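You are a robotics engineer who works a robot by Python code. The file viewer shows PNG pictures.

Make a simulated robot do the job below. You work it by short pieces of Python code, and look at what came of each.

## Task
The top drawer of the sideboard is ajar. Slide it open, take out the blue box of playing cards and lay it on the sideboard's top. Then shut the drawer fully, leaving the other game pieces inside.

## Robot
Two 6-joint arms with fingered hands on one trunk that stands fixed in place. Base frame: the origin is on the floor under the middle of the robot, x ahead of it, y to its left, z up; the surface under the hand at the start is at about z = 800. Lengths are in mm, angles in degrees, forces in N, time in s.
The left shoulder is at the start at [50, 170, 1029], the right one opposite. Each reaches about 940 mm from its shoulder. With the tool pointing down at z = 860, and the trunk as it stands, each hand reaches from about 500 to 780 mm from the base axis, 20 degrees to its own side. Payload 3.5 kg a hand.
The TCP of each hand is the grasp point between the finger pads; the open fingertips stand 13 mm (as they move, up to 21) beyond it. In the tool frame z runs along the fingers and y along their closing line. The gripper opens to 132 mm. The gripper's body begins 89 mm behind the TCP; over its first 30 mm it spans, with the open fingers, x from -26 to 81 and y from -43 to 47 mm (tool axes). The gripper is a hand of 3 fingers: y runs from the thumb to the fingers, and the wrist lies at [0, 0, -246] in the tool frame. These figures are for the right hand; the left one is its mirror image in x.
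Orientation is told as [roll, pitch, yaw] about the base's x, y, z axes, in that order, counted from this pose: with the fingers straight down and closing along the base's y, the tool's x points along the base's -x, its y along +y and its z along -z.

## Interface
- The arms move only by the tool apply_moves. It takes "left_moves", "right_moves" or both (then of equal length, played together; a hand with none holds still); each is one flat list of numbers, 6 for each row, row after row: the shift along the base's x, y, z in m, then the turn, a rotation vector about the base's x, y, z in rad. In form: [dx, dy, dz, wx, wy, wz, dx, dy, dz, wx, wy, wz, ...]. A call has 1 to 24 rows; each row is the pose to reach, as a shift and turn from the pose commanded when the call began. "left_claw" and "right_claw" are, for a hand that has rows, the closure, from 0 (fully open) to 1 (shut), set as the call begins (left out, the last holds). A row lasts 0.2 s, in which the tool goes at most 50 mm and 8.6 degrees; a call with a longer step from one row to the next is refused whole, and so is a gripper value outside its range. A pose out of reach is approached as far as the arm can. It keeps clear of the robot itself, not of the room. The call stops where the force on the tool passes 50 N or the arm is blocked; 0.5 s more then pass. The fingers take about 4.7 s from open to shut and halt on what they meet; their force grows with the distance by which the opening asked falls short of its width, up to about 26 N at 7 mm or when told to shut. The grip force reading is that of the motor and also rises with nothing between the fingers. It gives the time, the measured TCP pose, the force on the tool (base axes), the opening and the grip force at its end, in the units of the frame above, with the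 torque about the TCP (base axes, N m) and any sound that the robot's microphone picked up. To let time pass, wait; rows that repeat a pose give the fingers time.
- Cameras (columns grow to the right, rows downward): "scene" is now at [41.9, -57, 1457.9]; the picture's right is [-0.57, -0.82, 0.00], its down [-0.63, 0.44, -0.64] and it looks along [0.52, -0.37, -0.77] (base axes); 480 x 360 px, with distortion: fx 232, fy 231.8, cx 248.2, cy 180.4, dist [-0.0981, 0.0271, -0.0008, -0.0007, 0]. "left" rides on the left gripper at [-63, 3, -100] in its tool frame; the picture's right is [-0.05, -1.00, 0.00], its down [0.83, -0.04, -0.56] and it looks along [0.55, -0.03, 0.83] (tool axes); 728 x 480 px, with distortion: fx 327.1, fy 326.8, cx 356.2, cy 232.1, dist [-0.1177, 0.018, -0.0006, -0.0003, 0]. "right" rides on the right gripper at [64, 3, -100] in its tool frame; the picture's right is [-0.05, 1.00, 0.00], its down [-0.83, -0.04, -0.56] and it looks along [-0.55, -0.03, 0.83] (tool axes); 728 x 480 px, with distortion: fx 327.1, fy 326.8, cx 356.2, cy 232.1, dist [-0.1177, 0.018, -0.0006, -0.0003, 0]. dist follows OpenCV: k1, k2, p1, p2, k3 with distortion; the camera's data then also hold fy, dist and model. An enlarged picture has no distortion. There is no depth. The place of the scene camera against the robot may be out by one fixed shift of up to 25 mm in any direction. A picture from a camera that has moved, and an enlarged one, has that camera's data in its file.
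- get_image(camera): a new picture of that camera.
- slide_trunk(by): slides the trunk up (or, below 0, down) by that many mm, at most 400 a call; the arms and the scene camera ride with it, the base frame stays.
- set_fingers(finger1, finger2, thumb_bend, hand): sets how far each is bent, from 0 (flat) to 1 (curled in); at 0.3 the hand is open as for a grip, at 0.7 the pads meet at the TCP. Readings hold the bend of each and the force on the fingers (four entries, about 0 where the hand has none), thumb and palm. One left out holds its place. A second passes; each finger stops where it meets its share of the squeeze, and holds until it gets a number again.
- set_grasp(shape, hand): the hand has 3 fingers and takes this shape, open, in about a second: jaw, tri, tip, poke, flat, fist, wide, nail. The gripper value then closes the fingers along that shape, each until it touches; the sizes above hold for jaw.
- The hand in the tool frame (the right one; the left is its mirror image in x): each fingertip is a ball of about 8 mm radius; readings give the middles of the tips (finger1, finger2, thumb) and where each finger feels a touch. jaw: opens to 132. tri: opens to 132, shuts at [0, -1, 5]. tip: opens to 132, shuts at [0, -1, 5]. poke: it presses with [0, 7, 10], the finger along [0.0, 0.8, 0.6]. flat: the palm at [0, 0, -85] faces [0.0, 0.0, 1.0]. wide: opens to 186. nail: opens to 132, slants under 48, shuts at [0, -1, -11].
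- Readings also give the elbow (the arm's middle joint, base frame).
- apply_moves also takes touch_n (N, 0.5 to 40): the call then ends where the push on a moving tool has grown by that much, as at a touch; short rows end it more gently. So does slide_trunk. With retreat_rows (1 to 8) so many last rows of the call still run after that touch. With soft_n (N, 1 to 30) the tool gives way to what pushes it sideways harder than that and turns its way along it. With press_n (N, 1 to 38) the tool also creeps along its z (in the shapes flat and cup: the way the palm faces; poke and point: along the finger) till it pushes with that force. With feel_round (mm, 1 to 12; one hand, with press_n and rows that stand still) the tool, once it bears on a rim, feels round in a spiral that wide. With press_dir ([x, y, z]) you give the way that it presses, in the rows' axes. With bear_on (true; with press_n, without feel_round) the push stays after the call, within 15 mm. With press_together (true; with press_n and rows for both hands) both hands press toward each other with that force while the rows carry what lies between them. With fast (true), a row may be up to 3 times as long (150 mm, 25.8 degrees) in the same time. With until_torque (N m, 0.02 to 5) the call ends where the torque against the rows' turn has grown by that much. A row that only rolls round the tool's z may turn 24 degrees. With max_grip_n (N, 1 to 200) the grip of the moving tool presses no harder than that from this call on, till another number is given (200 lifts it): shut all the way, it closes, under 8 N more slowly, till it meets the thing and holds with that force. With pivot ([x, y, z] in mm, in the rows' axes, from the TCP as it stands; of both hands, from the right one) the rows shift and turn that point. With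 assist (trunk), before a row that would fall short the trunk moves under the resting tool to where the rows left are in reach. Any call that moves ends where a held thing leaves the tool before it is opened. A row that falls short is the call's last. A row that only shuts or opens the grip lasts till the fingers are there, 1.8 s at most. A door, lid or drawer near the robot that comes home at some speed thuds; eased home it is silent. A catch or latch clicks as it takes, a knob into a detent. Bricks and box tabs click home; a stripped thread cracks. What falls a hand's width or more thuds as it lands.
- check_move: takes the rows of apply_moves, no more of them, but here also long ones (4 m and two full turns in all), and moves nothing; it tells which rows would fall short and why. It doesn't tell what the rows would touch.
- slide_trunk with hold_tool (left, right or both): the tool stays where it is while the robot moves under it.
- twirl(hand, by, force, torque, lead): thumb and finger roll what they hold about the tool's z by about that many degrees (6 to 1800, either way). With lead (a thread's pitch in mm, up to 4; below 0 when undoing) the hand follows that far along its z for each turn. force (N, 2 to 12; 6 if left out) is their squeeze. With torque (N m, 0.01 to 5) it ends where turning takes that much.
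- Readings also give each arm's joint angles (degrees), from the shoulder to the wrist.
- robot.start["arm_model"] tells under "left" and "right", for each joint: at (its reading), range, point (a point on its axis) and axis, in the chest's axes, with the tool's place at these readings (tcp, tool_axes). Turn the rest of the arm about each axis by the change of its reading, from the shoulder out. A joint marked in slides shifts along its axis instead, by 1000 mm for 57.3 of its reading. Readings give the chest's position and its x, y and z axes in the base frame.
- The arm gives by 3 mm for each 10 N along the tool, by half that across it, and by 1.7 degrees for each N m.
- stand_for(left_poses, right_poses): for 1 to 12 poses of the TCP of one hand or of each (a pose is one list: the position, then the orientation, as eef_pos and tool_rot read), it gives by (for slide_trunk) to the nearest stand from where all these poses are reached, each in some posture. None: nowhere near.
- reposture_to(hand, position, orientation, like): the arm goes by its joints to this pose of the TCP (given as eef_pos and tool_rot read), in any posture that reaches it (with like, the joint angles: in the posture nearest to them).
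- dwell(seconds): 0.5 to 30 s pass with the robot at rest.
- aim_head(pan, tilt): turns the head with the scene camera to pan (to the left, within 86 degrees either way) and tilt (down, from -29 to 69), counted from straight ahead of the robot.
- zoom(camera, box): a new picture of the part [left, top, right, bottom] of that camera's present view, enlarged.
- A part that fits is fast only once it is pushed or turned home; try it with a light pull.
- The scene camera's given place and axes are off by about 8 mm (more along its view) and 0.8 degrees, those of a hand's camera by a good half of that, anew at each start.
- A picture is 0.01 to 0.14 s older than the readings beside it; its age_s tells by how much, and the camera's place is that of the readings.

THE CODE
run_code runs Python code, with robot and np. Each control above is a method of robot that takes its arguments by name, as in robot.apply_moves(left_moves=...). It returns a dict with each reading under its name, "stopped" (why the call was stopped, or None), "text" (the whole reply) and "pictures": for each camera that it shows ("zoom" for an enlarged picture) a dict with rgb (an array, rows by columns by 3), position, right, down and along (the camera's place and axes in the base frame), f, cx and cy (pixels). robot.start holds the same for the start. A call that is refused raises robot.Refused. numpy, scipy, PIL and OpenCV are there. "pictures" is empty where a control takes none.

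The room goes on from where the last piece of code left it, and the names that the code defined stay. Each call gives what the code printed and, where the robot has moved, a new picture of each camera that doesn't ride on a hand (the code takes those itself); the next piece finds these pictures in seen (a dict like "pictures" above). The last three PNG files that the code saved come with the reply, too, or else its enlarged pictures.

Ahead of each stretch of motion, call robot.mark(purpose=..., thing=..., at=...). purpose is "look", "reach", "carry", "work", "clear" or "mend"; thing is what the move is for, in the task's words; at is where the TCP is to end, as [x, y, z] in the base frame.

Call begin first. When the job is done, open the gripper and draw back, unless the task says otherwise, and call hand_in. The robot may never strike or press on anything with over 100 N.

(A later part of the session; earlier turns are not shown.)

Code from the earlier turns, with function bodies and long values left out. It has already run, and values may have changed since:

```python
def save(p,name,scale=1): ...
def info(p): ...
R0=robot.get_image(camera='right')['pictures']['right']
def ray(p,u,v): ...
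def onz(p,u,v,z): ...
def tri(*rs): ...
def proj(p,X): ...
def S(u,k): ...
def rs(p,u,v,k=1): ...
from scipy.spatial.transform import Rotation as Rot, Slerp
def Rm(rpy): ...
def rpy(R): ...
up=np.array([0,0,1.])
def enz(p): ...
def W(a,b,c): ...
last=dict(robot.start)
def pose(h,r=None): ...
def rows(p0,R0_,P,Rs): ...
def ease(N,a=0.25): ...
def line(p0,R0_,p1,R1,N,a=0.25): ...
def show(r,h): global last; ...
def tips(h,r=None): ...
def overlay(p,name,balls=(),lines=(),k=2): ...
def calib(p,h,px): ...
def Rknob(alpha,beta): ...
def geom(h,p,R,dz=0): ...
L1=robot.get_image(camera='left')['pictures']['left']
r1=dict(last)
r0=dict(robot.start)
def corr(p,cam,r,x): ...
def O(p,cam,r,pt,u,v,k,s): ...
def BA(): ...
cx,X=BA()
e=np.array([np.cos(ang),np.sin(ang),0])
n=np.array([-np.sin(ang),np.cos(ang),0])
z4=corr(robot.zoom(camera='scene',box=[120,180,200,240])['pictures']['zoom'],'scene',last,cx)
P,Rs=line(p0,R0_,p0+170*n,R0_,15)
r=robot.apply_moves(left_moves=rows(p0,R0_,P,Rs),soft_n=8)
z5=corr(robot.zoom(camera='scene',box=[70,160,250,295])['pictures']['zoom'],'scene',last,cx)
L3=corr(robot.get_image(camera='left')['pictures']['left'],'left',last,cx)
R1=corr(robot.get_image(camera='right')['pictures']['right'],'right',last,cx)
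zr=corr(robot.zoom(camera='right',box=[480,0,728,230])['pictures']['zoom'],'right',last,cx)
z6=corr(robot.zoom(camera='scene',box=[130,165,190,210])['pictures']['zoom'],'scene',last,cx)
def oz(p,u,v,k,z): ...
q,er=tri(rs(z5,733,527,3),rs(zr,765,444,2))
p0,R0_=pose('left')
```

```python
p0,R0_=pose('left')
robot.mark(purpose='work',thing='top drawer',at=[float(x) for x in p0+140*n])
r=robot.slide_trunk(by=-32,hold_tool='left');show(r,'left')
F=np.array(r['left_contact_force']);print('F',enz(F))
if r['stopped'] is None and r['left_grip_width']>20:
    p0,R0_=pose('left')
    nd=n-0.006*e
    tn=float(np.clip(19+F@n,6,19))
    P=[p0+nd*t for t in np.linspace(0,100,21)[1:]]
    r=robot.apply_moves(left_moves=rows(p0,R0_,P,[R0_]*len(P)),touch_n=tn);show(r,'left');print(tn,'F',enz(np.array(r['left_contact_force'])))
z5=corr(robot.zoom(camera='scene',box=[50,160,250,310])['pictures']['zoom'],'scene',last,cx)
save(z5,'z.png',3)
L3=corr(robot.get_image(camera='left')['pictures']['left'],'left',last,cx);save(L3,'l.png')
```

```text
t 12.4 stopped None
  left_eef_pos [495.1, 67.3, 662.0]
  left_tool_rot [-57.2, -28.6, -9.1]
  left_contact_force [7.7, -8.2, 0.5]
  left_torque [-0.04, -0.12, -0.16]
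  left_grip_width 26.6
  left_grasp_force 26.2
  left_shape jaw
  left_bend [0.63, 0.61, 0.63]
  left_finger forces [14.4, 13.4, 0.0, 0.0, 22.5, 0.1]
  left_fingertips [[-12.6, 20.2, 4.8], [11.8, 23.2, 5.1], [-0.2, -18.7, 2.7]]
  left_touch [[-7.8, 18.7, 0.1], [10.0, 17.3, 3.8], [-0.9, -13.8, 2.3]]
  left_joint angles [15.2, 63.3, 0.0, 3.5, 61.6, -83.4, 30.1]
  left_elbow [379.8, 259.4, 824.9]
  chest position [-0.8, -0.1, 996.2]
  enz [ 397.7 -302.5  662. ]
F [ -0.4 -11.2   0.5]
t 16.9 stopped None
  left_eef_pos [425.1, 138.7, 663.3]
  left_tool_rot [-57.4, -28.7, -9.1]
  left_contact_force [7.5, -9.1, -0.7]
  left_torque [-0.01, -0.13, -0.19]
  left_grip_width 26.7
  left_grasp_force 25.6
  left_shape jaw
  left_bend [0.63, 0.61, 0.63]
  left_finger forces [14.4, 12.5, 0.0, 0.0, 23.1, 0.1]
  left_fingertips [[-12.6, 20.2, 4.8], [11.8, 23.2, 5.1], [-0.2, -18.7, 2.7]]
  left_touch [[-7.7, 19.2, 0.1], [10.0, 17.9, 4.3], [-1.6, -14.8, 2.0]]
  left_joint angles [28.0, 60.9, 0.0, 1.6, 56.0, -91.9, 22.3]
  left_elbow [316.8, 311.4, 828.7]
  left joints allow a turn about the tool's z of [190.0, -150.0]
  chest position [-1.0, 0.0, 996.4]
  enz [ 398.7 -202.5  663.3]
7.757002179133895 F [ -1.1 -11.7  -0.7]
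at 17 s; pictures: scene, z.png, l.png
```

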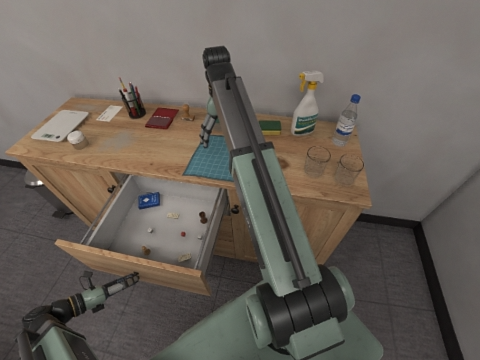

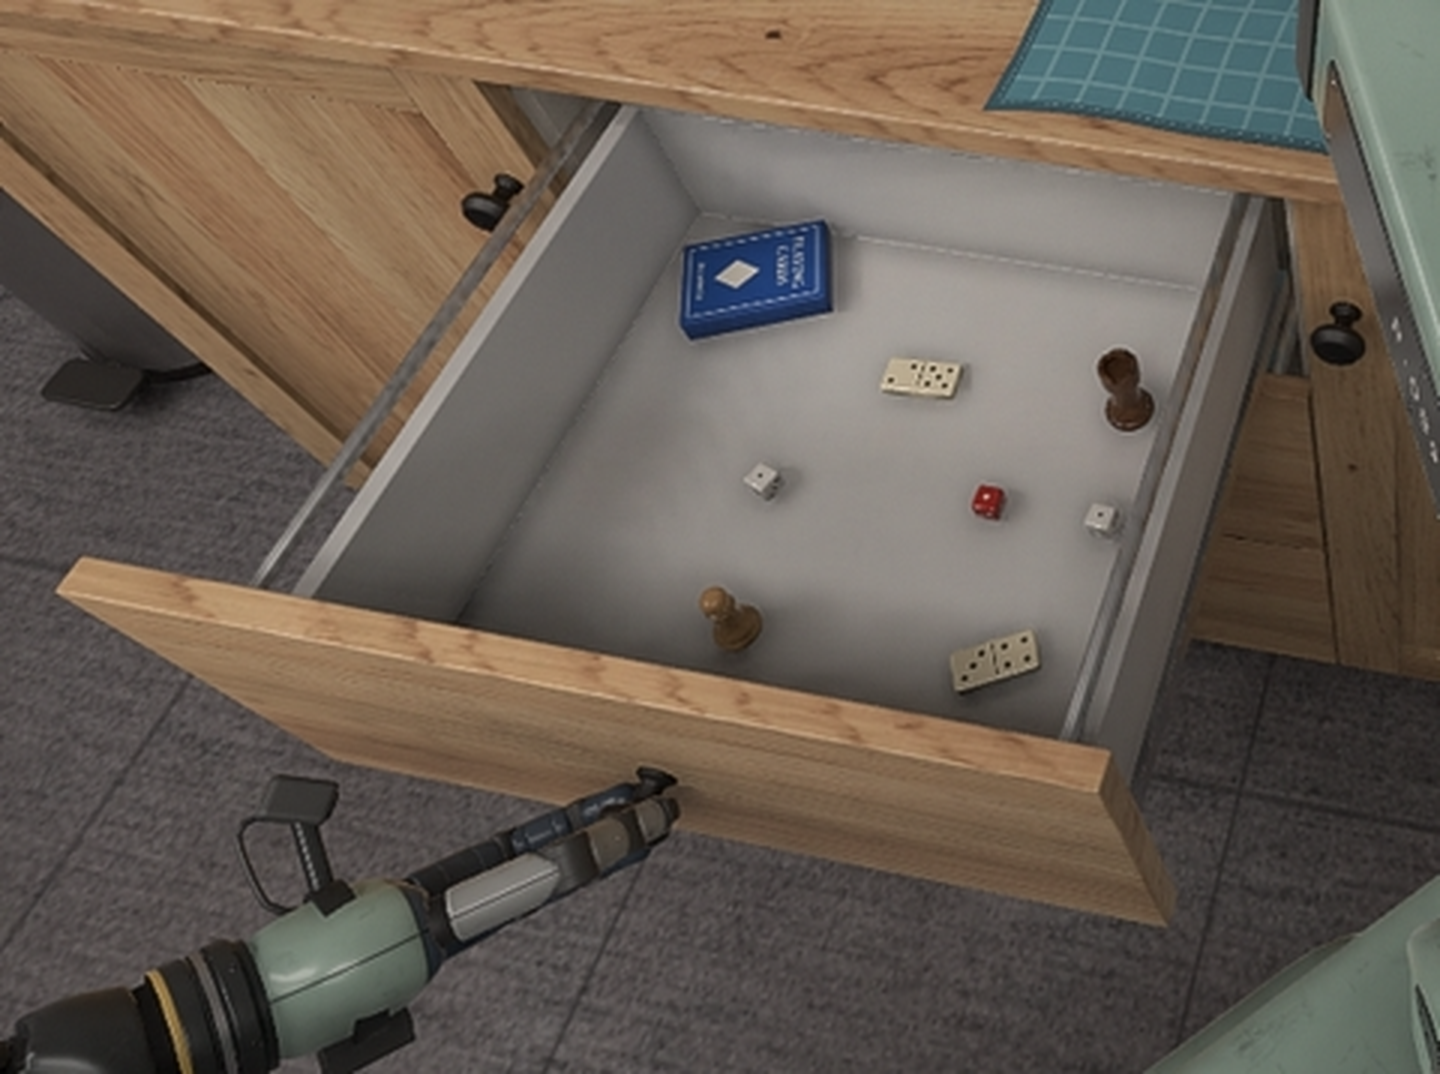

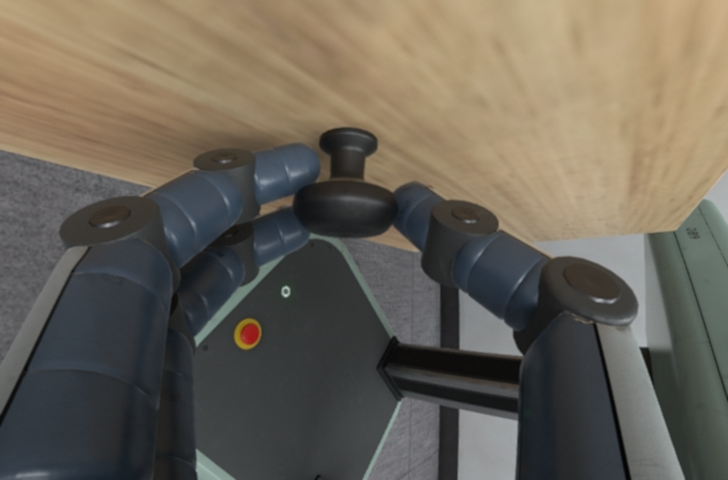

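```python
sc=corr(seen['scene'],'scene',last,cx)
print('rear wall',oz(z5,700,211,3,580),oz(z5,1195,290,3,580))
for zz in (800,850): print('chest edge',onz(sc,155,359,zz),onz(sc,245,292,zz))
p0,R0_=pose('left')
P=[p0+nd*t for t in np.linspace(0,42,15)[1:]]
mv=rows(p0,R0_,P,[R0_]*len(P))
t=robot.check_move(left_moves=mv)['text'];print(t)
if t.startswith('every') and onz(sc,245,292,800)[0]<200:
    robot.mark(purpose='work',thing='top drawer',at=[float(x) for x in P[-1]])
    r=robot.apply_moves(left_moves=mv,touch_n=6);show(r,'left');print('F',enz(np.array(r['left_contact_force'])))
z5=corr(robot.zoom(camera='scene',box=[50,160,250,310])['pictures']['zoom'],'scene',last,cx)
save(z5,'z.png',3)
z6=corr(robot.zoom(camera='scene',box=[110,175,190,235])['pictures']['zoom'],'scene',last,cx);save(z6,'z6.png',3)
```

```text
rear wall [ 602.9 -604.5  580. ] [ 244.7 -599.9  580. ]
chest edge [156.2 125.2 800. ] [ 163.1 -125.9  800. ]
chest edge [146.6 111.5 850. ] [ 153.  -119.8  850. ]
every row is in reach
left fingertips at the last pose, as now bent (base frame): [[413.0, 175.0, 652.0], [394.0, 179.0, 639.0], [384.0, 160.0, 677.0]]
t 18.6 stopped stopped in row 6 (left hand): the force on the tool changed by as much as was asked; the commanded pose now lies on the row's line, as far along as the tool got
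  left_eef_pos [417.9, 144.7, 664.5]
  left_tool_rot [-57.4, -28.6, -9.0]
  left_contact_force [3.7, -3.2, -0.4]
  left_torque [0.0, -0.09, -0.11]
  left_grip_width 26.6
  left_grasp_force 26.1
  left_shape jaw
  left_bend [0.63, 0.61, 0.63]
  left_finger forces [11.9, 12.8, 0.0, 0.1, 22.8, 0.0]
  left_fingertips [[-12.6, 20.2, 4.8], [11.8, 23.2, 5.1], [-0.2, -18.7, 2.7]]
  left_touch [[-7.6, 19.6, -0.4], [10.0, 17.7, 3.3], [-0.8, -12.6, 1.8]]
  left_joint angles [29.5, 60.7, 0.0, 1.4, 55.2, -92.8, 21.5]
  left_elbow [312.4, 318.6, 827.7]
  left joints allow a turn about the tool's z of [190.0, -150.0]
  chest position [-0.2, -0.6, 996.5]
  enz [ 397.8 -193.2  664.5]
F [ 0.4 -4.9 -0.4]
at 19 s; pictures: scene, z.png, z6.png
```

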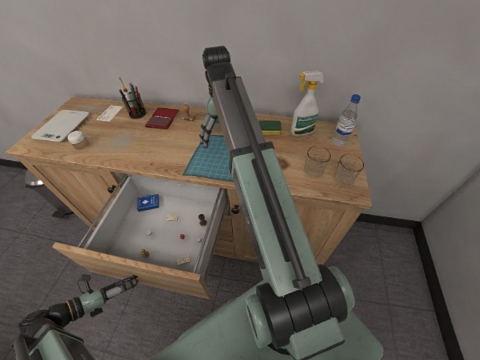

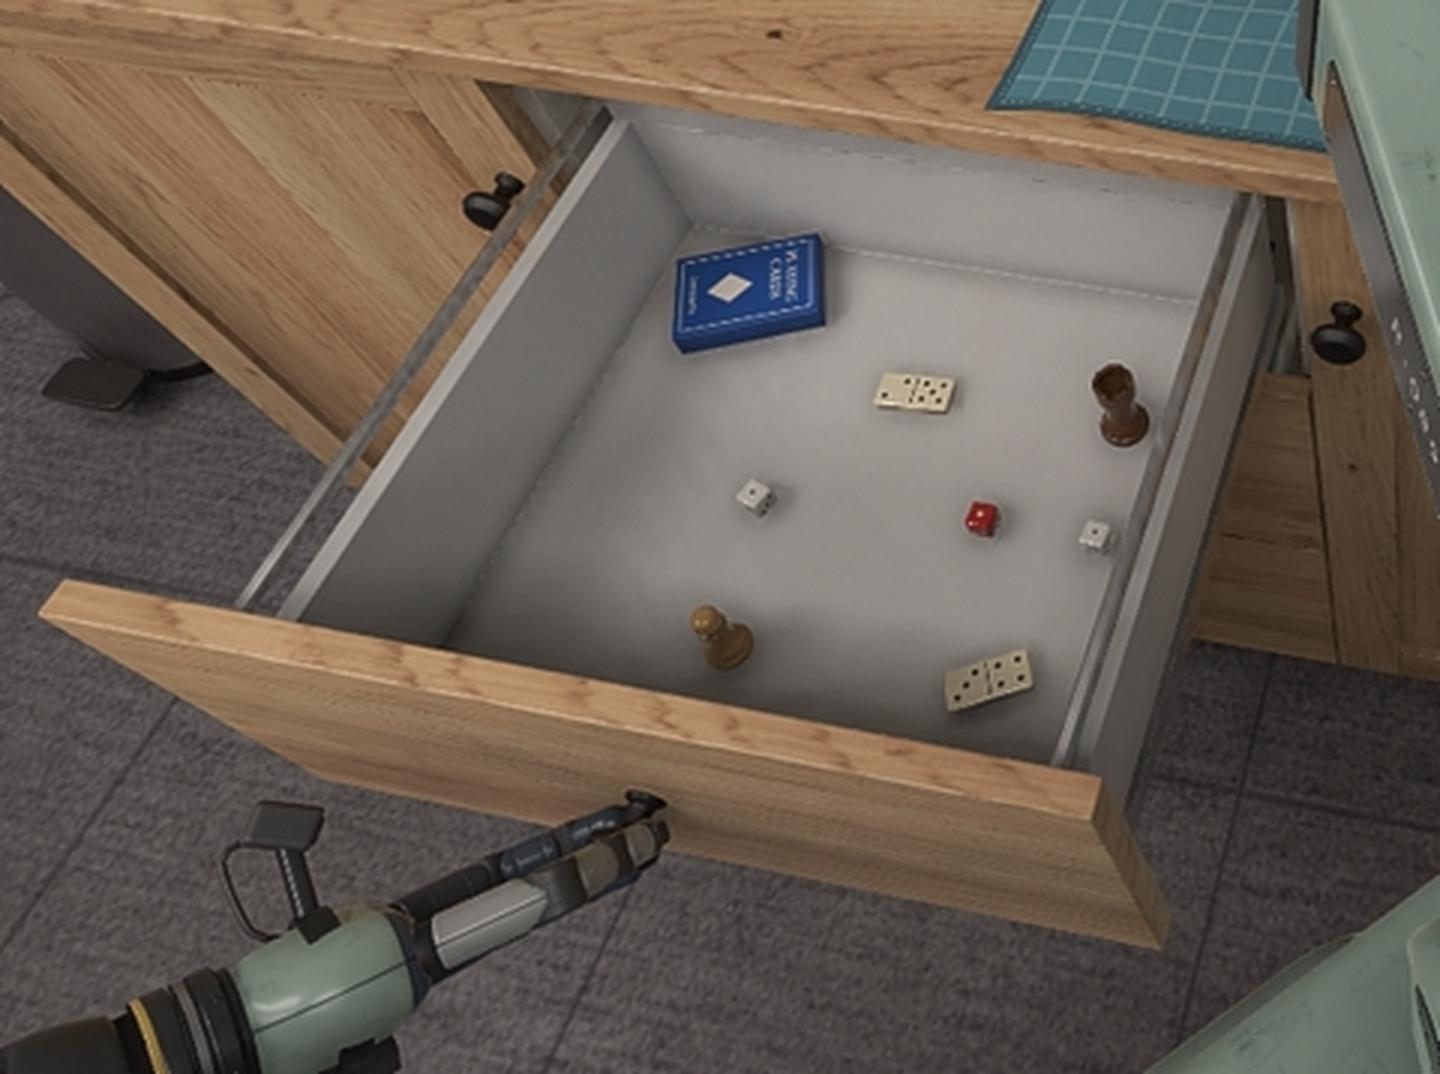

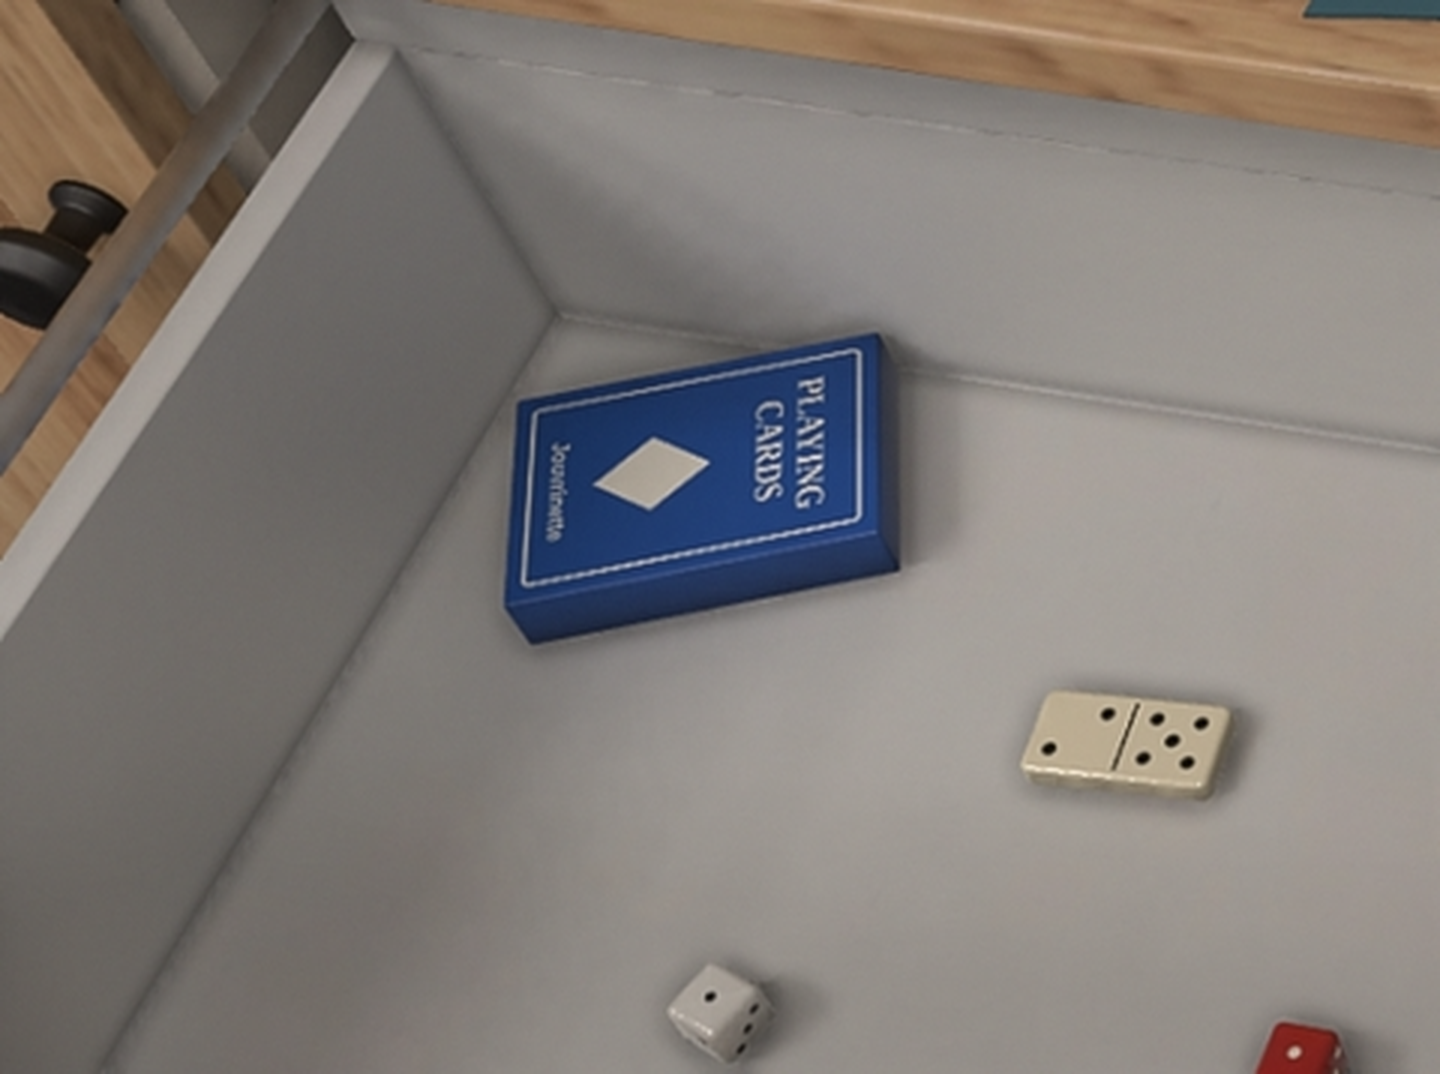

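```python
zf=580
bx=[oz(z6,u,v,3,zf+19) for u,v in[(504,606),(877,531),(877,333),(517,402)]]
print(bx,'ctr',np.mean(bx,0));print('bottom',oz(z6,531,644,3,zf),oz(z6,900,571,3,zf))
d=(bx[0]-bx[1]+bx[3]-bx[2])/2;print(np.linalg.norm(d),np.degrees(np.arctan2(d[1],d[0])))
d=(bx[0]-bx[3]+bx[1]-bx[2])/2;print(np.linalg.norm(d),np.degrees(np.arctan2(d[1],d[0])))
print('corner',oz(z6,558,315,3,zf),oz(z6,105,1070,3,zf),oz(z6,1439,450,3,zf))
print('die',oz(z6,710,997,3,zf+16),'domino',[oz(z6,u,v,3,zf+8) for u,v in[(1048,690),(1020,768)]])
# hand outline from z4 (left hand on the knob), in tool xz
pk,Rk_=np.array([614.4,-50.0,662.5]),Rm([-57.3,-28.5,-9.0])
def intool(pic,u,v,k,p,R,y=0):
    o,r=rs(pic,u,v,k);o=R.T@(o-p);r=R.T@r;return o+r*(y-o[1])/r[1]
for u,v in [(130,282),(205,300),(190,350),(83,345),(290,422),(300,585),(310,620),(212,667),(70,465),(110,675),(0,490),(20,690)]:
    print((u,v),intool(z4,u,v,2,pk,Rk_))
pl,Rl=pose('left')
for u,v in [(200,950),(240,1065),(100,1000),(30,1010)]: print(intool(z5,u,v,3,pl,Rl))
z7=corr(robot.zoom(camera='scene',box=[0,250,146,360])['pictures']['zoom'],'scene',last,cx);save(z7,'z.png',2)
z8=corr(robot.zoom(camera='scene',box=[130,35,300,165])['pictures']['zoom'],'scene',last,cx);save(z8,'z8.png',3)
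pr,Rr=pose('right')
R1=corr(robot.get_image(camera='right')['pictures']['right'],'right',last,cx)
def inx(pic,u,v,k,p,R,x):
    o,r=rs(pic,u,v,k);o=R.T@(o-p);r=R.T@r;return o+r*(x-o[0])/r[0]
R0c=corr(R0,'right',r0,cx);L1c=corr(L1,'left',r1,cx)
print('open finger joints',[inx(R0c,u,v,2,*pose('right',r0),22) for u,v in[(1195,327),(1253,342),(1280,447),(1372,478)]])
print('open thumb joints',[inx(R0c,u,v,2,*pose('right',r0),11) for u,v in[(262,432),(204,455),(210,556),(125,600)]])
print('half finger joints',[inx(L1c,u,v,2,*pose('left',r1),-22) for u,v in[(314,320),(252,332),(92,460)]])
print('half thumb joints',[inx(L1c,u,v,2,*pose('left',r1),-11) for u,v in[(1055,440),(1118,460),(1280,600),(1383,655)]])
```

```text
[array([ 558.4, -492.7,  599. ]), array([ 476. , -529.7,  599. ]), array([ 502.2, -588. ,  599. ]), array([ 585., -551.,  599.])] ctr [ 530.4 -540.3  599. ]
bottom [ 559.1 -493.2  580. ] [ 476.1 -530.   580. ]
90.45429786078375 24.151392724364918
63.99101958691375 114.36773345529967
corner [ 601.4 -590.8  580. ] [ 602.  -367.7  580. ] [ 352.2 -589.8  580. ]
die [ 461.5 -403.2  596. ] domino [array([ 420.6, -499. ,  588. ]), array([ 418.7, -477. ,  588. ])]
(130, 282) [ -84.5    0.  -122.9]
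(205, 300) [ -73.     0.  -102.9]
(190, 350) [ -58.2    0.  -112.3]
(83, 345) [ -68.2    0.  -142. ]
(290, 422) [-26.9   0.  -90.2]
(300, 585) [  24.6    0.  -103.8]
(310, 620) [  36.2    0.  -104.4]
(212, 667) [  40.2    0.  -136.5]
(70, 465) [ -32.6    0.  -156.5]
(110, 675) [  32.5    0.  -164.3]
(0, 490) [ -31.     0.  -176.9]
(20, 690) [  28.2    0.  -188.5]
[ -38.5    0.  -154.9]
[   9.1    0.  -152.8]
[ -36.7    0.  -186.3]
[ -44.     0.  -205.2]
open finger joints [array([ 22. ,  65.7, -22.3]), array([ 22. ,  70.8, -27.4]), array([ 22. ,  55.5, -52. ]), array([ 22. ,  61.1, -57.7])]
open thumb joints [array([ 11. , -67.7, -21.1]), array([ 11. , -73.7, -27.1]), array([ 11. , -57. , -49.5]), array([ 11. , -63. , -56.6])]
half finger joints [array([-22. ,  48.3, -19.1]), array([-22. ,  54. , -23.2]), array([-22. ,  52.1, -50.4])]
half thumb joints [array([-11. , -45.2, -20.4]), array([-11. , -52. , -24.6]), array([-11. , -56.8, -49.7]), array([-11. , -63.1, -57.1])]
at 19 s; pictures: z.png, z8.png
```

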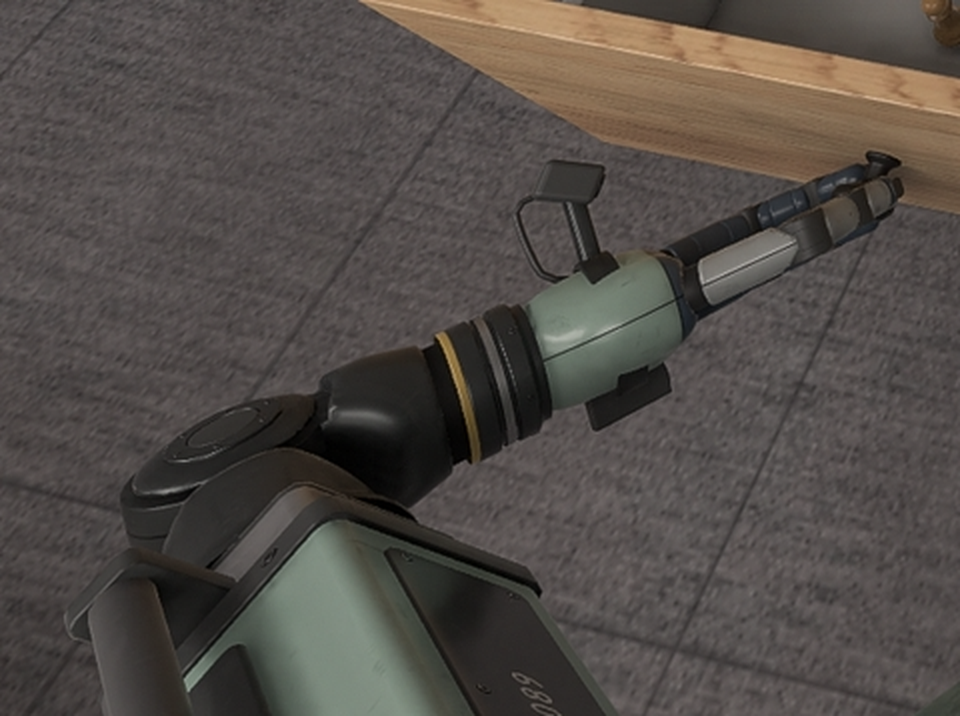

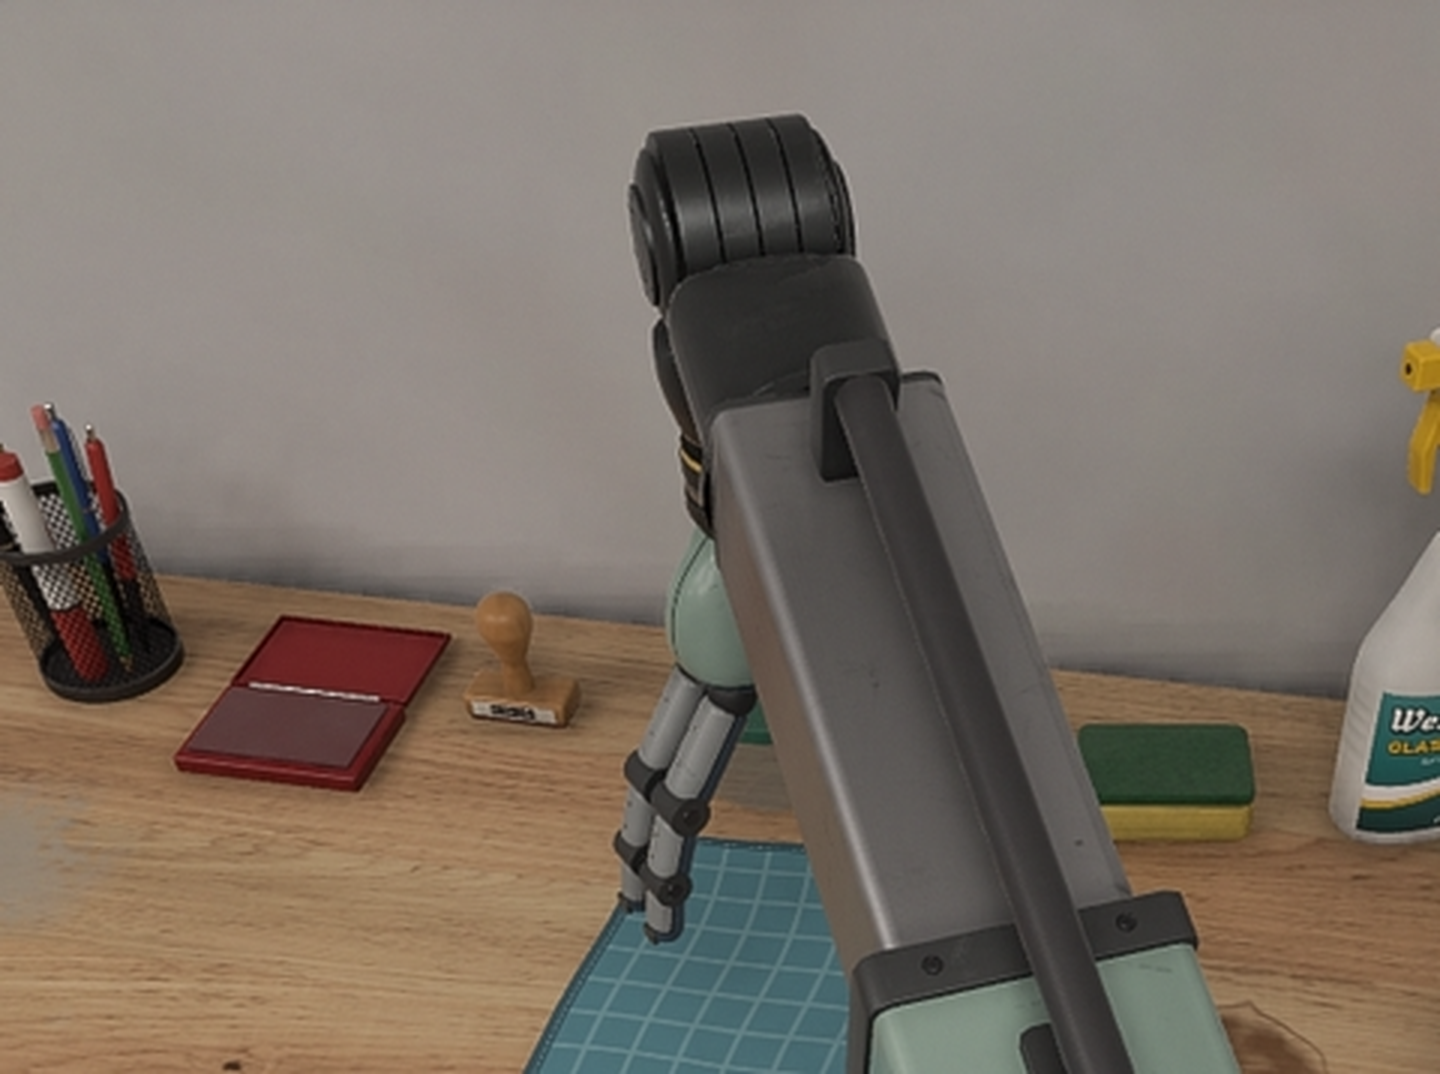

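```python
from scipy.interpolate import BSpline
def Rbox(phi,th):
    a,t=np.radians([phi,th]);u=W(np.cos(a),np.sin(a),0);v=W(-np.sin(a),np.cos(a),0)
    z=-(np.sin(t)*v+np.cos(t)*up);return np.stack([np.cross(u,z),u,z],1),u,v
def spheres(w):
    h=w/2+8;s=[]
    for x,sg in((12,1),(-12,1),(0,-1)):
        s+=[((x,sg*h,4.8),8.5,'tip'),((x,sg*(h*.6+23),-20),10,'dist'),((x,sg*56,-50),11,'prox'),((x,sg*42,-75),11,'prox')]
    s+=[((0,y,z),28,'palm') for y in(-19,0,19) for z in(-105,-125)]
    s+=[((68,y,z),17,'cam') for y in(-5,11) for z in(-113,-135)]+[((-31,y,z),11,'pod') for y in(-10,10) for z in(-110,-131)]
    s+=[((0,0,-155),34,'flange'),((0,0,-175),34,'flange'),((0,0,-205),42,'wrist'),((0,0,-246),48,'wrist')]
    return s
env={'top':((-340,-980,778),(1130,-541,800)),'lwall':((601.7,-600,570),(614,-235,692)),'lrail':((603,-600,714),(615,-235,726)),
     'rear':((190,-605,570),(614,-590,730)),'front':((158,-236,545),(643,-217,780)),'rwall':((188,-600,570),(202,-235,726)),
     'die':((450,-415,580),(473,-392,597)),'pawn':((420,-331,580),(451,-300,632))}
def clear(P,Rs,w,extra=[]):
    best={}
    for i,(p,R) in enumerate(zip(P,Rs)):
        for c,rad,nm in spheres(w)+extra:
            q=enz(p+R@np.array(c))
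            for k,(lo,hi) in env.items():
                d=np.linalg.norm(np.maximum(0,np.maximum(np.array(lo)-q,q-np.array(hi))))-rad
                if k not in best or d<best[k][0]:best[k]=(round(float(d),1),nm,i)
    return best
def spline(C,N,a=0.3):
    C=np.array(C);k=min(3,len(C)-1);kn=np.r_[[0]*k,np.linspace(0,1,len(C)-k+1),[1]*k]
    q=BSpline(kn,C,k)(np.linspace(0,1,400));L=np.r_[0,np.cumsum(np.linalg.norm(np.diff(q,axis=0),axis=1))]
    s=ease(N,a);return [np.array([np.interp(x*L[-1],L,q[:,j]) for j in range(3)]) for x in s],s
def turn(Ra,Rb,s):
    rv=Rot.from_matrix(Rb@Ra.T).as_rotvec();return [Rot.from_rotvec(rv*k).as_matrix()@Ra for k in s]
def sm(x): x=np.clip(x,0,1);return x*x*(3-2*x)
Rg,u,v=Rbox(24.2,19)
g=W(530.4,-540.3,597.5)+7*v-2*u
print('grasp',g,rpy(Rg),clear([g],[Rg],106),geom('right',g,Rg,-32))
preg=g-65*Rg[:,2]+W(-8,8,0)
pr,Rr=pose('right');print(enz(pr),enz(preg))
P,s=spline([pr,W(330,-470,920),W(440,-385,840),preg],18);Rs=turn(Rr,Rg,sm(s/.7))
print([enz(p).round(0).tolist() for p in P]);print(clear(P,Rs,106))
mv=rows(pr,Rr,P,Rs)
print(robot.check_move(right_moves=mv+rows(pr,Rr,[g],[Rg]))['text'])
```

```text
grasp [749.8  -6.4 597.5] [ -0.  -19.  -20.8] {'top': (25.1, 'wrist', 0), 'lwall': (6.6, 'tip', 0), 'lrail': (48.0, 'palm', 0), 'rear': (20.3, 'tip', 0), 'front': (178.5, 'cam', 0), 'rwall': (255.0, 'prox', 0), 'die': (73.4, 'cam', 0), 'pawn': (108.9, 'cam', 0)} [674.5 -14.2  17.1  61.2]
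[ 177.8 -645.   941.8] [ 509.  -507.4  659. ]
[[180.0, -642.0, 941.0], [188.0, -633.0, 940.0], [201.0, -618.0, 938.0], [220.0, -598.0, 934.0], [244.0, -572.0, 928.0], [273.0, -543.0, 918.0], [304.0, -515.0, 905.0], [334.0, -490.0, 889.0], [366.0, -470.0, 867.0], [396.0, -456.0, 841.0], [425.0, -450.0, 810.0], [450.0, -453.0, 775.0], [472.0, -464.0, 740.0], [487.0, -477.0, 710.0], [497.0, -489.0, 688.0], [504.0, -499.0, 672.0], [508.0, -505.0, 662.0], [509.0, -507.0, 659.0]]
{'top': (24.7, 'pod', 17), 'lwall': (23.2, 'tip', 17), 'lrail': (34.1, 'prox', 17), 'rear': (47.6, 'tip', 17), 'front': (121.2, 'cam', 12), 'rwall': (167.6, 'tip', 8), 'die': (108.7, 'tip', 15), 'pawn': (122.8, 'cam', 17)}
every row is in reach
right fingertips at the last pose, as now bent (base frame): [[767.0, 66.0, 589.0], [788.0, 58.0, 597.0], [724.0, -77.0, 594.0]]
at 19 s; pictures: scene
```

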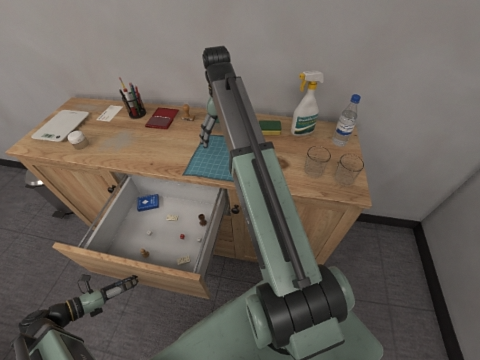

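```python
robot.mark(purpose='reach',thing='blue box of playing cards',at=[float(x) for x in g])
r=robot.apply_moves(right_moves=mv,right_claw=0.195);show(r,'right');r2=dict(last)
R2raw=robot.get_image(camera='right')['pictures']['right'];R2=corr(R2raw,'right',last,cx)
BX=[W(*b) for b in bx]
walls=[[W(602,-380,580),W(601.4,-590.5,580),W(400,-590,580)],[W(601.4,-590.5,580),W(601.4,-590.5,690)]]
overlay(R2,'r.png',[(t,8) for t in tips('right')],[BX+BX[:1]]+walls)
z9raw=robot.zoom(camera='scene',box=[90,150,210,240])['pictures']['zoom'];z9=corr(z9raw,'scene',last,cx);overlay(z9,'z.png',[(t,8) for t in tips('right')],k=3)
```

```text
t 23.1 stopped None
  right_eef_pos [717.7, 1.1, 659.4]
  right_tool_rot [-0.1, -19.1, -20.9]
  right_contact_force [-0.5, 0.2, -0.3]
  right_torque [-0.02, 0.0, -0.03]
  right_grip_width 104.8
  right_grasp_force 0.0
  right_shape jaw
  right_bend [0.38, 0.38, 0.39]
  right_finger forces [0.0, 0.0, 0.0, 0.0, 0.1, 0.1]
  right_fingertips [[12.4, 60.8, 5.1], [-11.5, 61.2, 5.0], [-0.2, -61.9, 3.7]]
  right_joint angles [-18.5, 80.5, 0.0, 12.3, -13.2, -66.1, -46.7]
  right_elbow [551.1, -1.3, 910.7]
  right joints allow a turn about the tool's z of [220.0, -120.0]
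  chest position [-0.0, -0.4, 996.6]
  enz [ 508.3 -506.7  659.4]
at 23 s; pictures: scene, r.png, z.png
```

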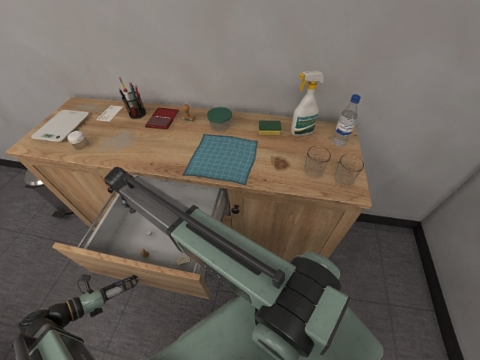

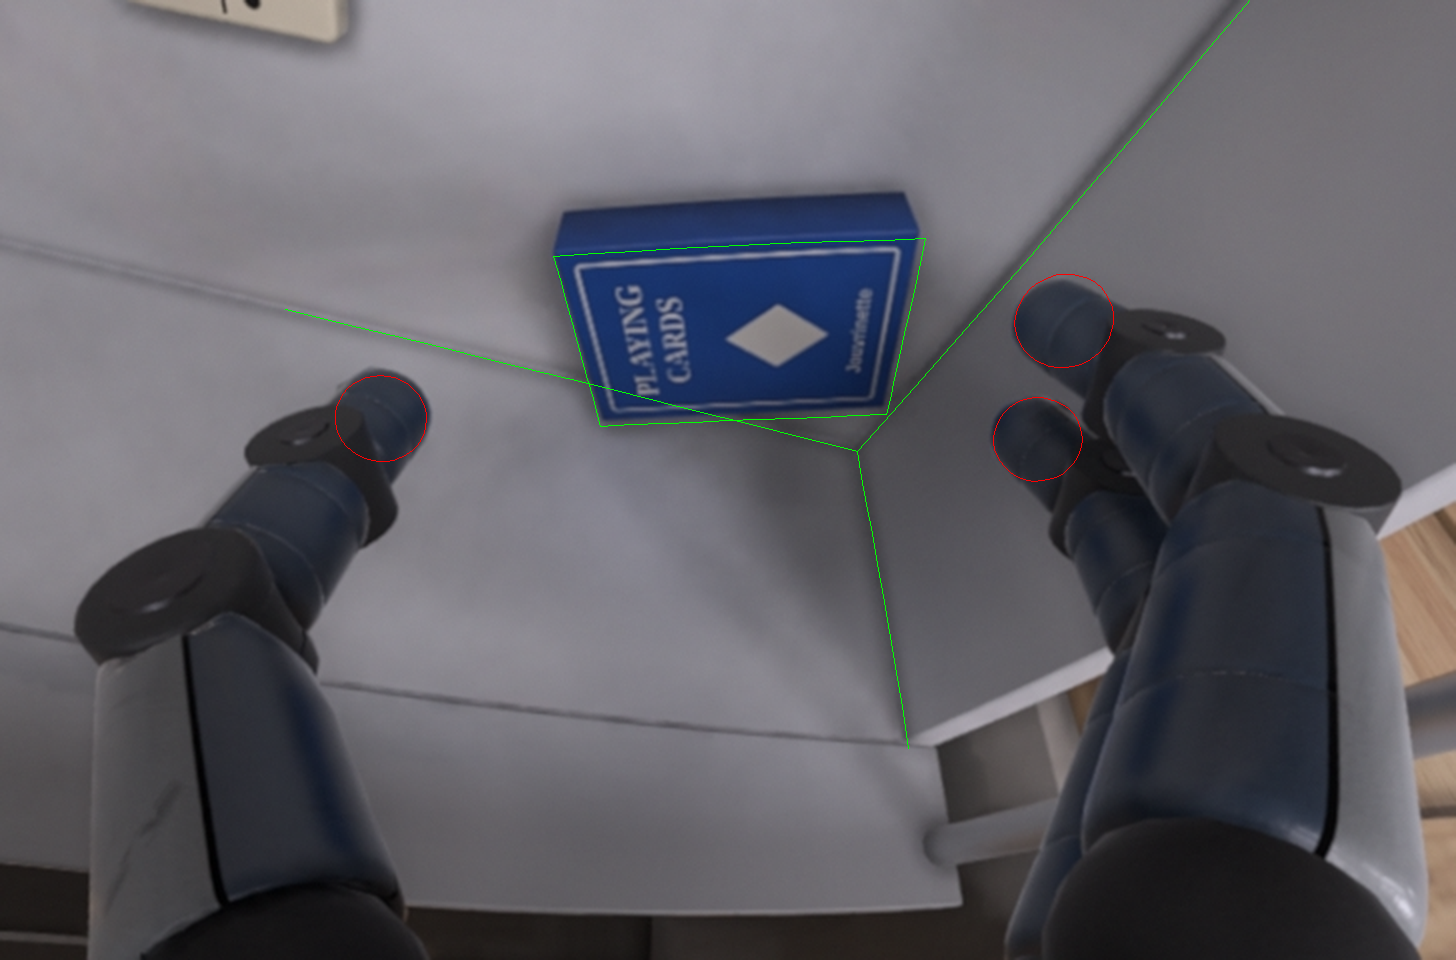

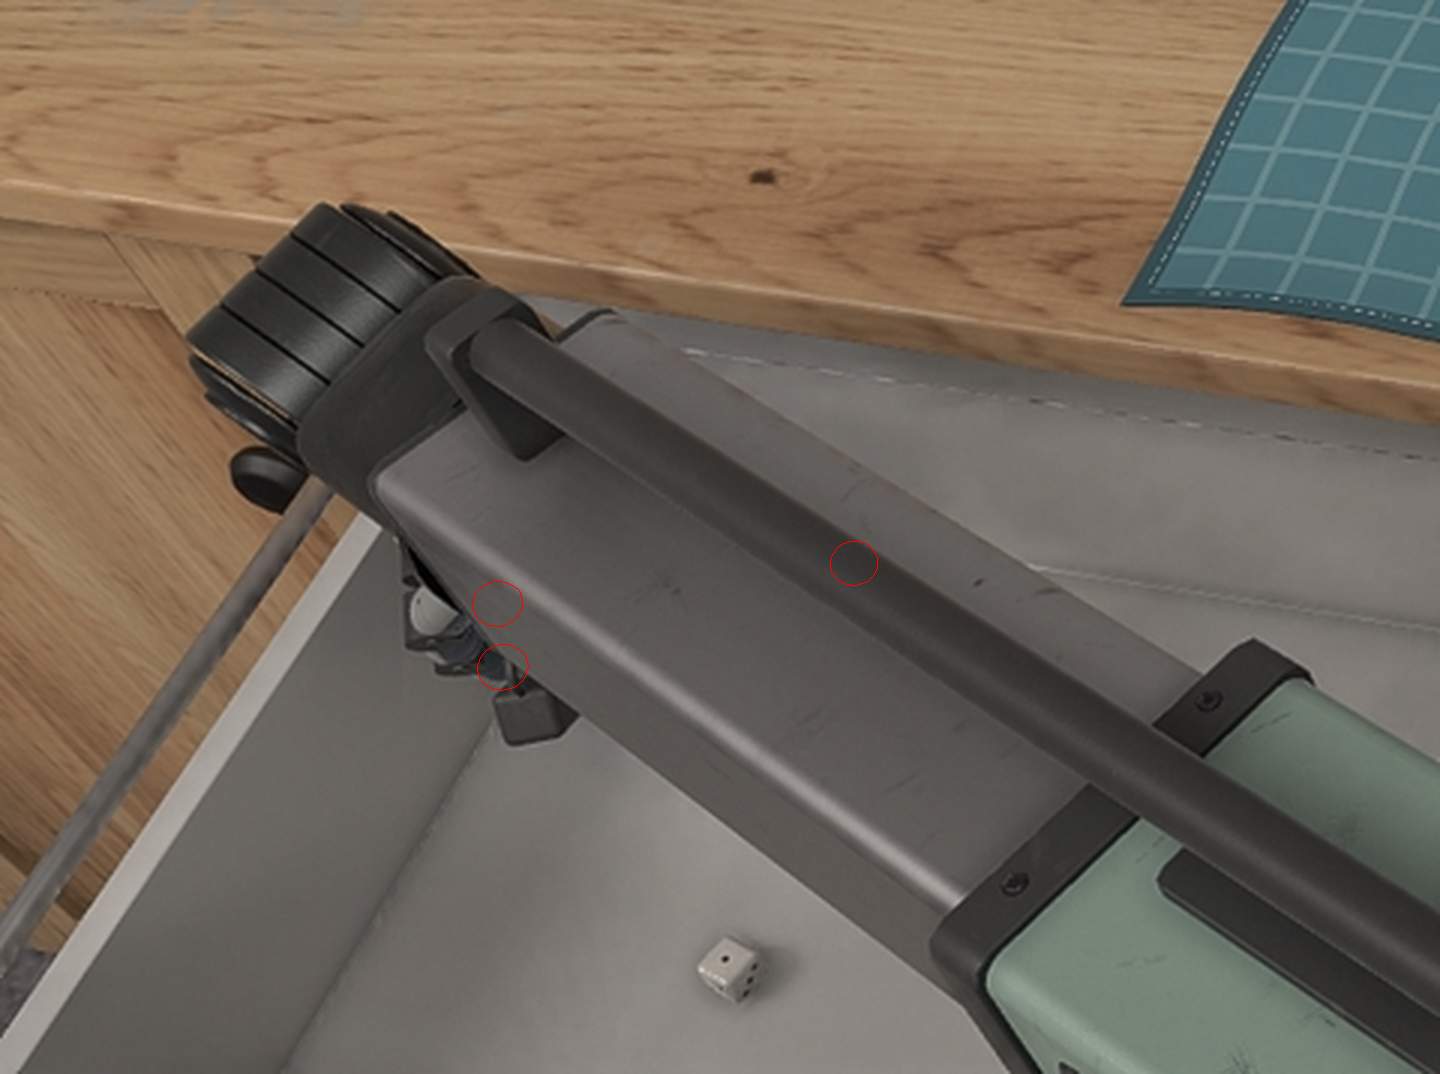

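```python
A=[(504,606),(877,531),(877,333),(517,402),(531,644),(900,571),(1048,690)]
B=[(921,236),(553,255),(600,421),(886,411),(905,192),(564,212),(338,43)]
Q=[]
for a,b in zip(A,B):
    q,er=tri(rs(z6,*a,3),rs(R2,*b,2));Q.append(q);print(enz(q),round(er[0],1),oz(R2,*b,2,599))
print('ctr',enz(np.mean(Q[:4],0)),np.mean([oz(R2,*b,2,599) for b in B[:4]],0))
print('wall',oz(R2,1243,0,2,580),oz(R2,857,449,2,580))
zz=corr(robot.zoom(camera='right',box=[250,70,490,228])['pictures']['zoom'],'right',last,cx);save(zz,'z.png',2)
```

```text
[ 548.8 -485.7  612.8] 0.3 [ 556.9 -492.4  599. ]
[ 475.8 -529.4  599.2] 0.1 [ 475.8 -529.4  599. ]
[ 502.2 -588.   597.7] 0.8 [ 501.4 -585.6  599. ]
[ 587.8 -553.6  594.5] 0.3 [ 583.8 -549.6  599. ]
[ 548.1 -485.   596.4] 0.1 [ 546.7 -484.   599. ]
[ 475.9 -529.5  580.1] 0.4 [ 475.9 -516.9  599. ]
[ 421.3 -499.8  586.8] 0.1 [ 425.8 -494.1  599. ]
ctr [ 528.7 -539.2  601.1] [ 529.5 -539.2  599. ]
wall [ 600.4 -419.6  580. ] [ 600.5 -589.   580. ]
at 23 s; pictures: z.png
```

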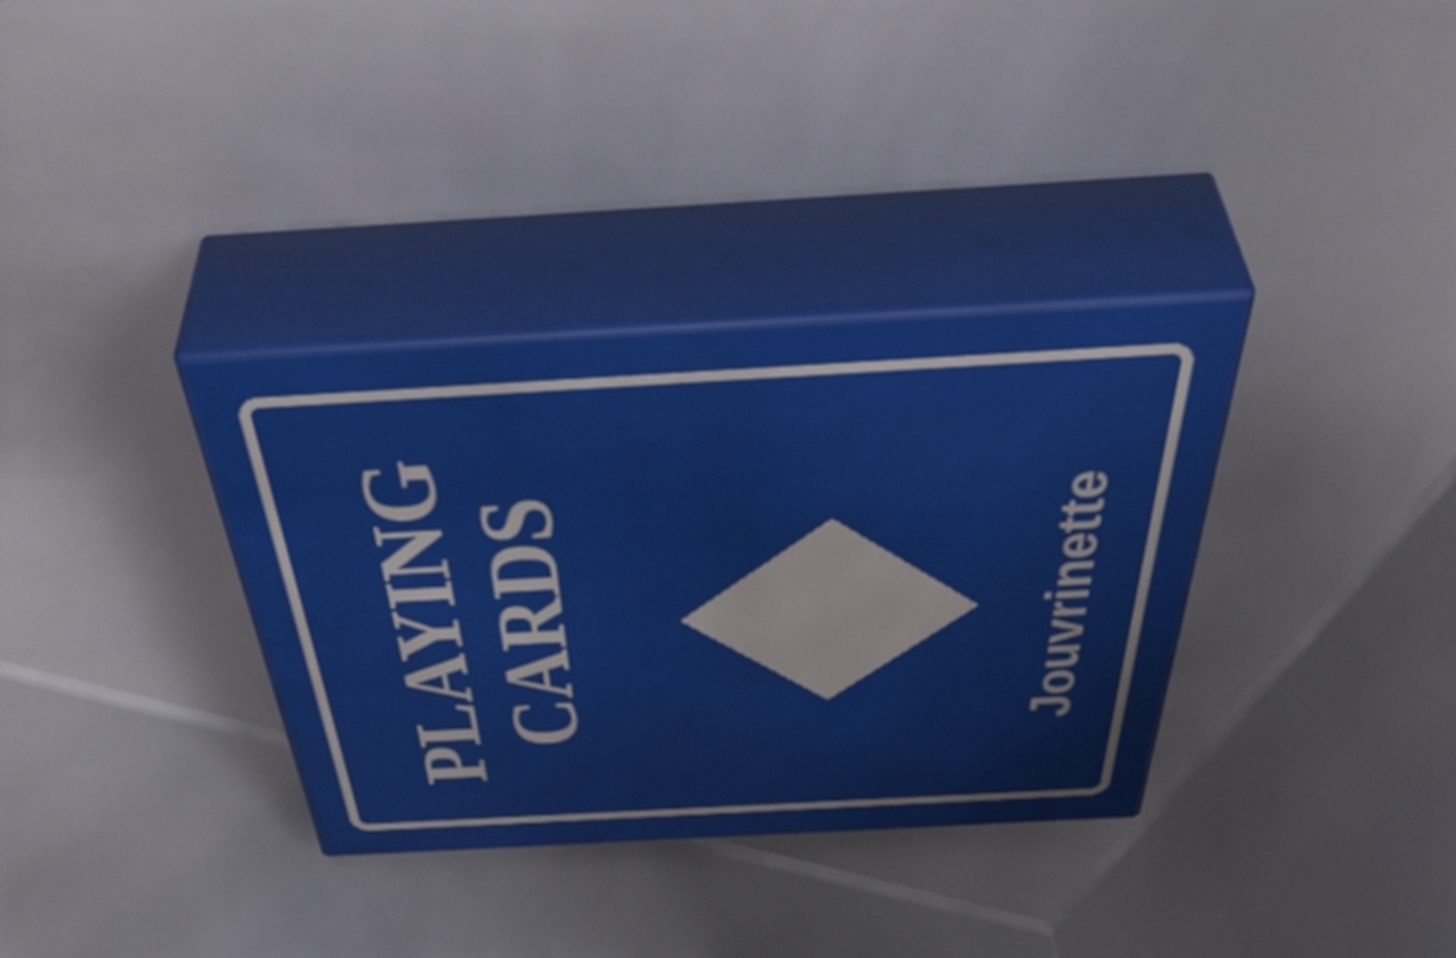

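```python
g=W(529.7,-539.5,597.5)+6*v-1.5*u
P,s=spline([preg,g+45*up+12*v-3*u,g+25*up+4*v,g+7*up],8,a=0.15)
P+=[g+k*up for k in (5,3,1.5,0,-1.5,-3,-4.5)]
print(clear(P,[Rg]*len(P),106))
r=robot.apply_moves(right_moves=rows(preg,Rg,P,[Rg]*len(P)),touch_n=2.5);show(r,'right')
R3=corr(robot.get_image(camera='right')['pictures']['right'],'right',last,cx)
overlay(R3,'r.png',[(t,8) for t in tips('right')],[BX+BX[:1]]+walls)
print([enz(t) for t in tips('right')])
```

```text
{'top': (14.7, 'pod', 3), 'lwall': (6.4, 'tip', 14), 'lrail': (31.3, 'prox', 1), 'rear': (20.4, 'tip', 7), 'front': (153.8, 'cam', 0), 'rwall': (239.7, 'prox', 0), 'die': (69.2, 'cam', 14), 'pawn': (107.1, 'cam', 14)}
t 27.6 stopped None
  right_eef_pos [748.5, -7.0, 593.7]
  right_tool_rot [0.0, -19.1, -21.0]
  right_contact_force [0.5, -0.9, 1.3]
  right_torque [0.05, -0.04, 0.02]
  right_grip_width 104.8
  right_grasp_force 0.1
  right_shape jaw
  right_bend [0.38, 0.38, 0.39]
  right_finger forces [0.9, 0.0, 0.0, 0.0, 0.0, 0.0]
  right_fingertips [[12.4, 60.8, 5.1], [-11.5, 61.2, 5.0], [-0.2, -61.9, 3.7]]
  right_touch [[15.7, 65.5, 12.9], None, None]
  right_joint angles [-17.1, 75.4, 0.0, 14.6, -13.4, -60.8, -46.9]
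  right_elbow [584.0, -6.1, 851.5]
  right joints allow a turn about the tool's z of [220.0, -120.0]
  chest position [-0.1, -0.5, 996.6]
  enz [ 524.3 -534.2  593.7]
[array([ 575.8, -500.3,  584.8]), array([ 585.3, -520.7,  592.7]), array([ 468.3, -560.7,  590.3])]
at 28 s; pictures: scene, r.png
```

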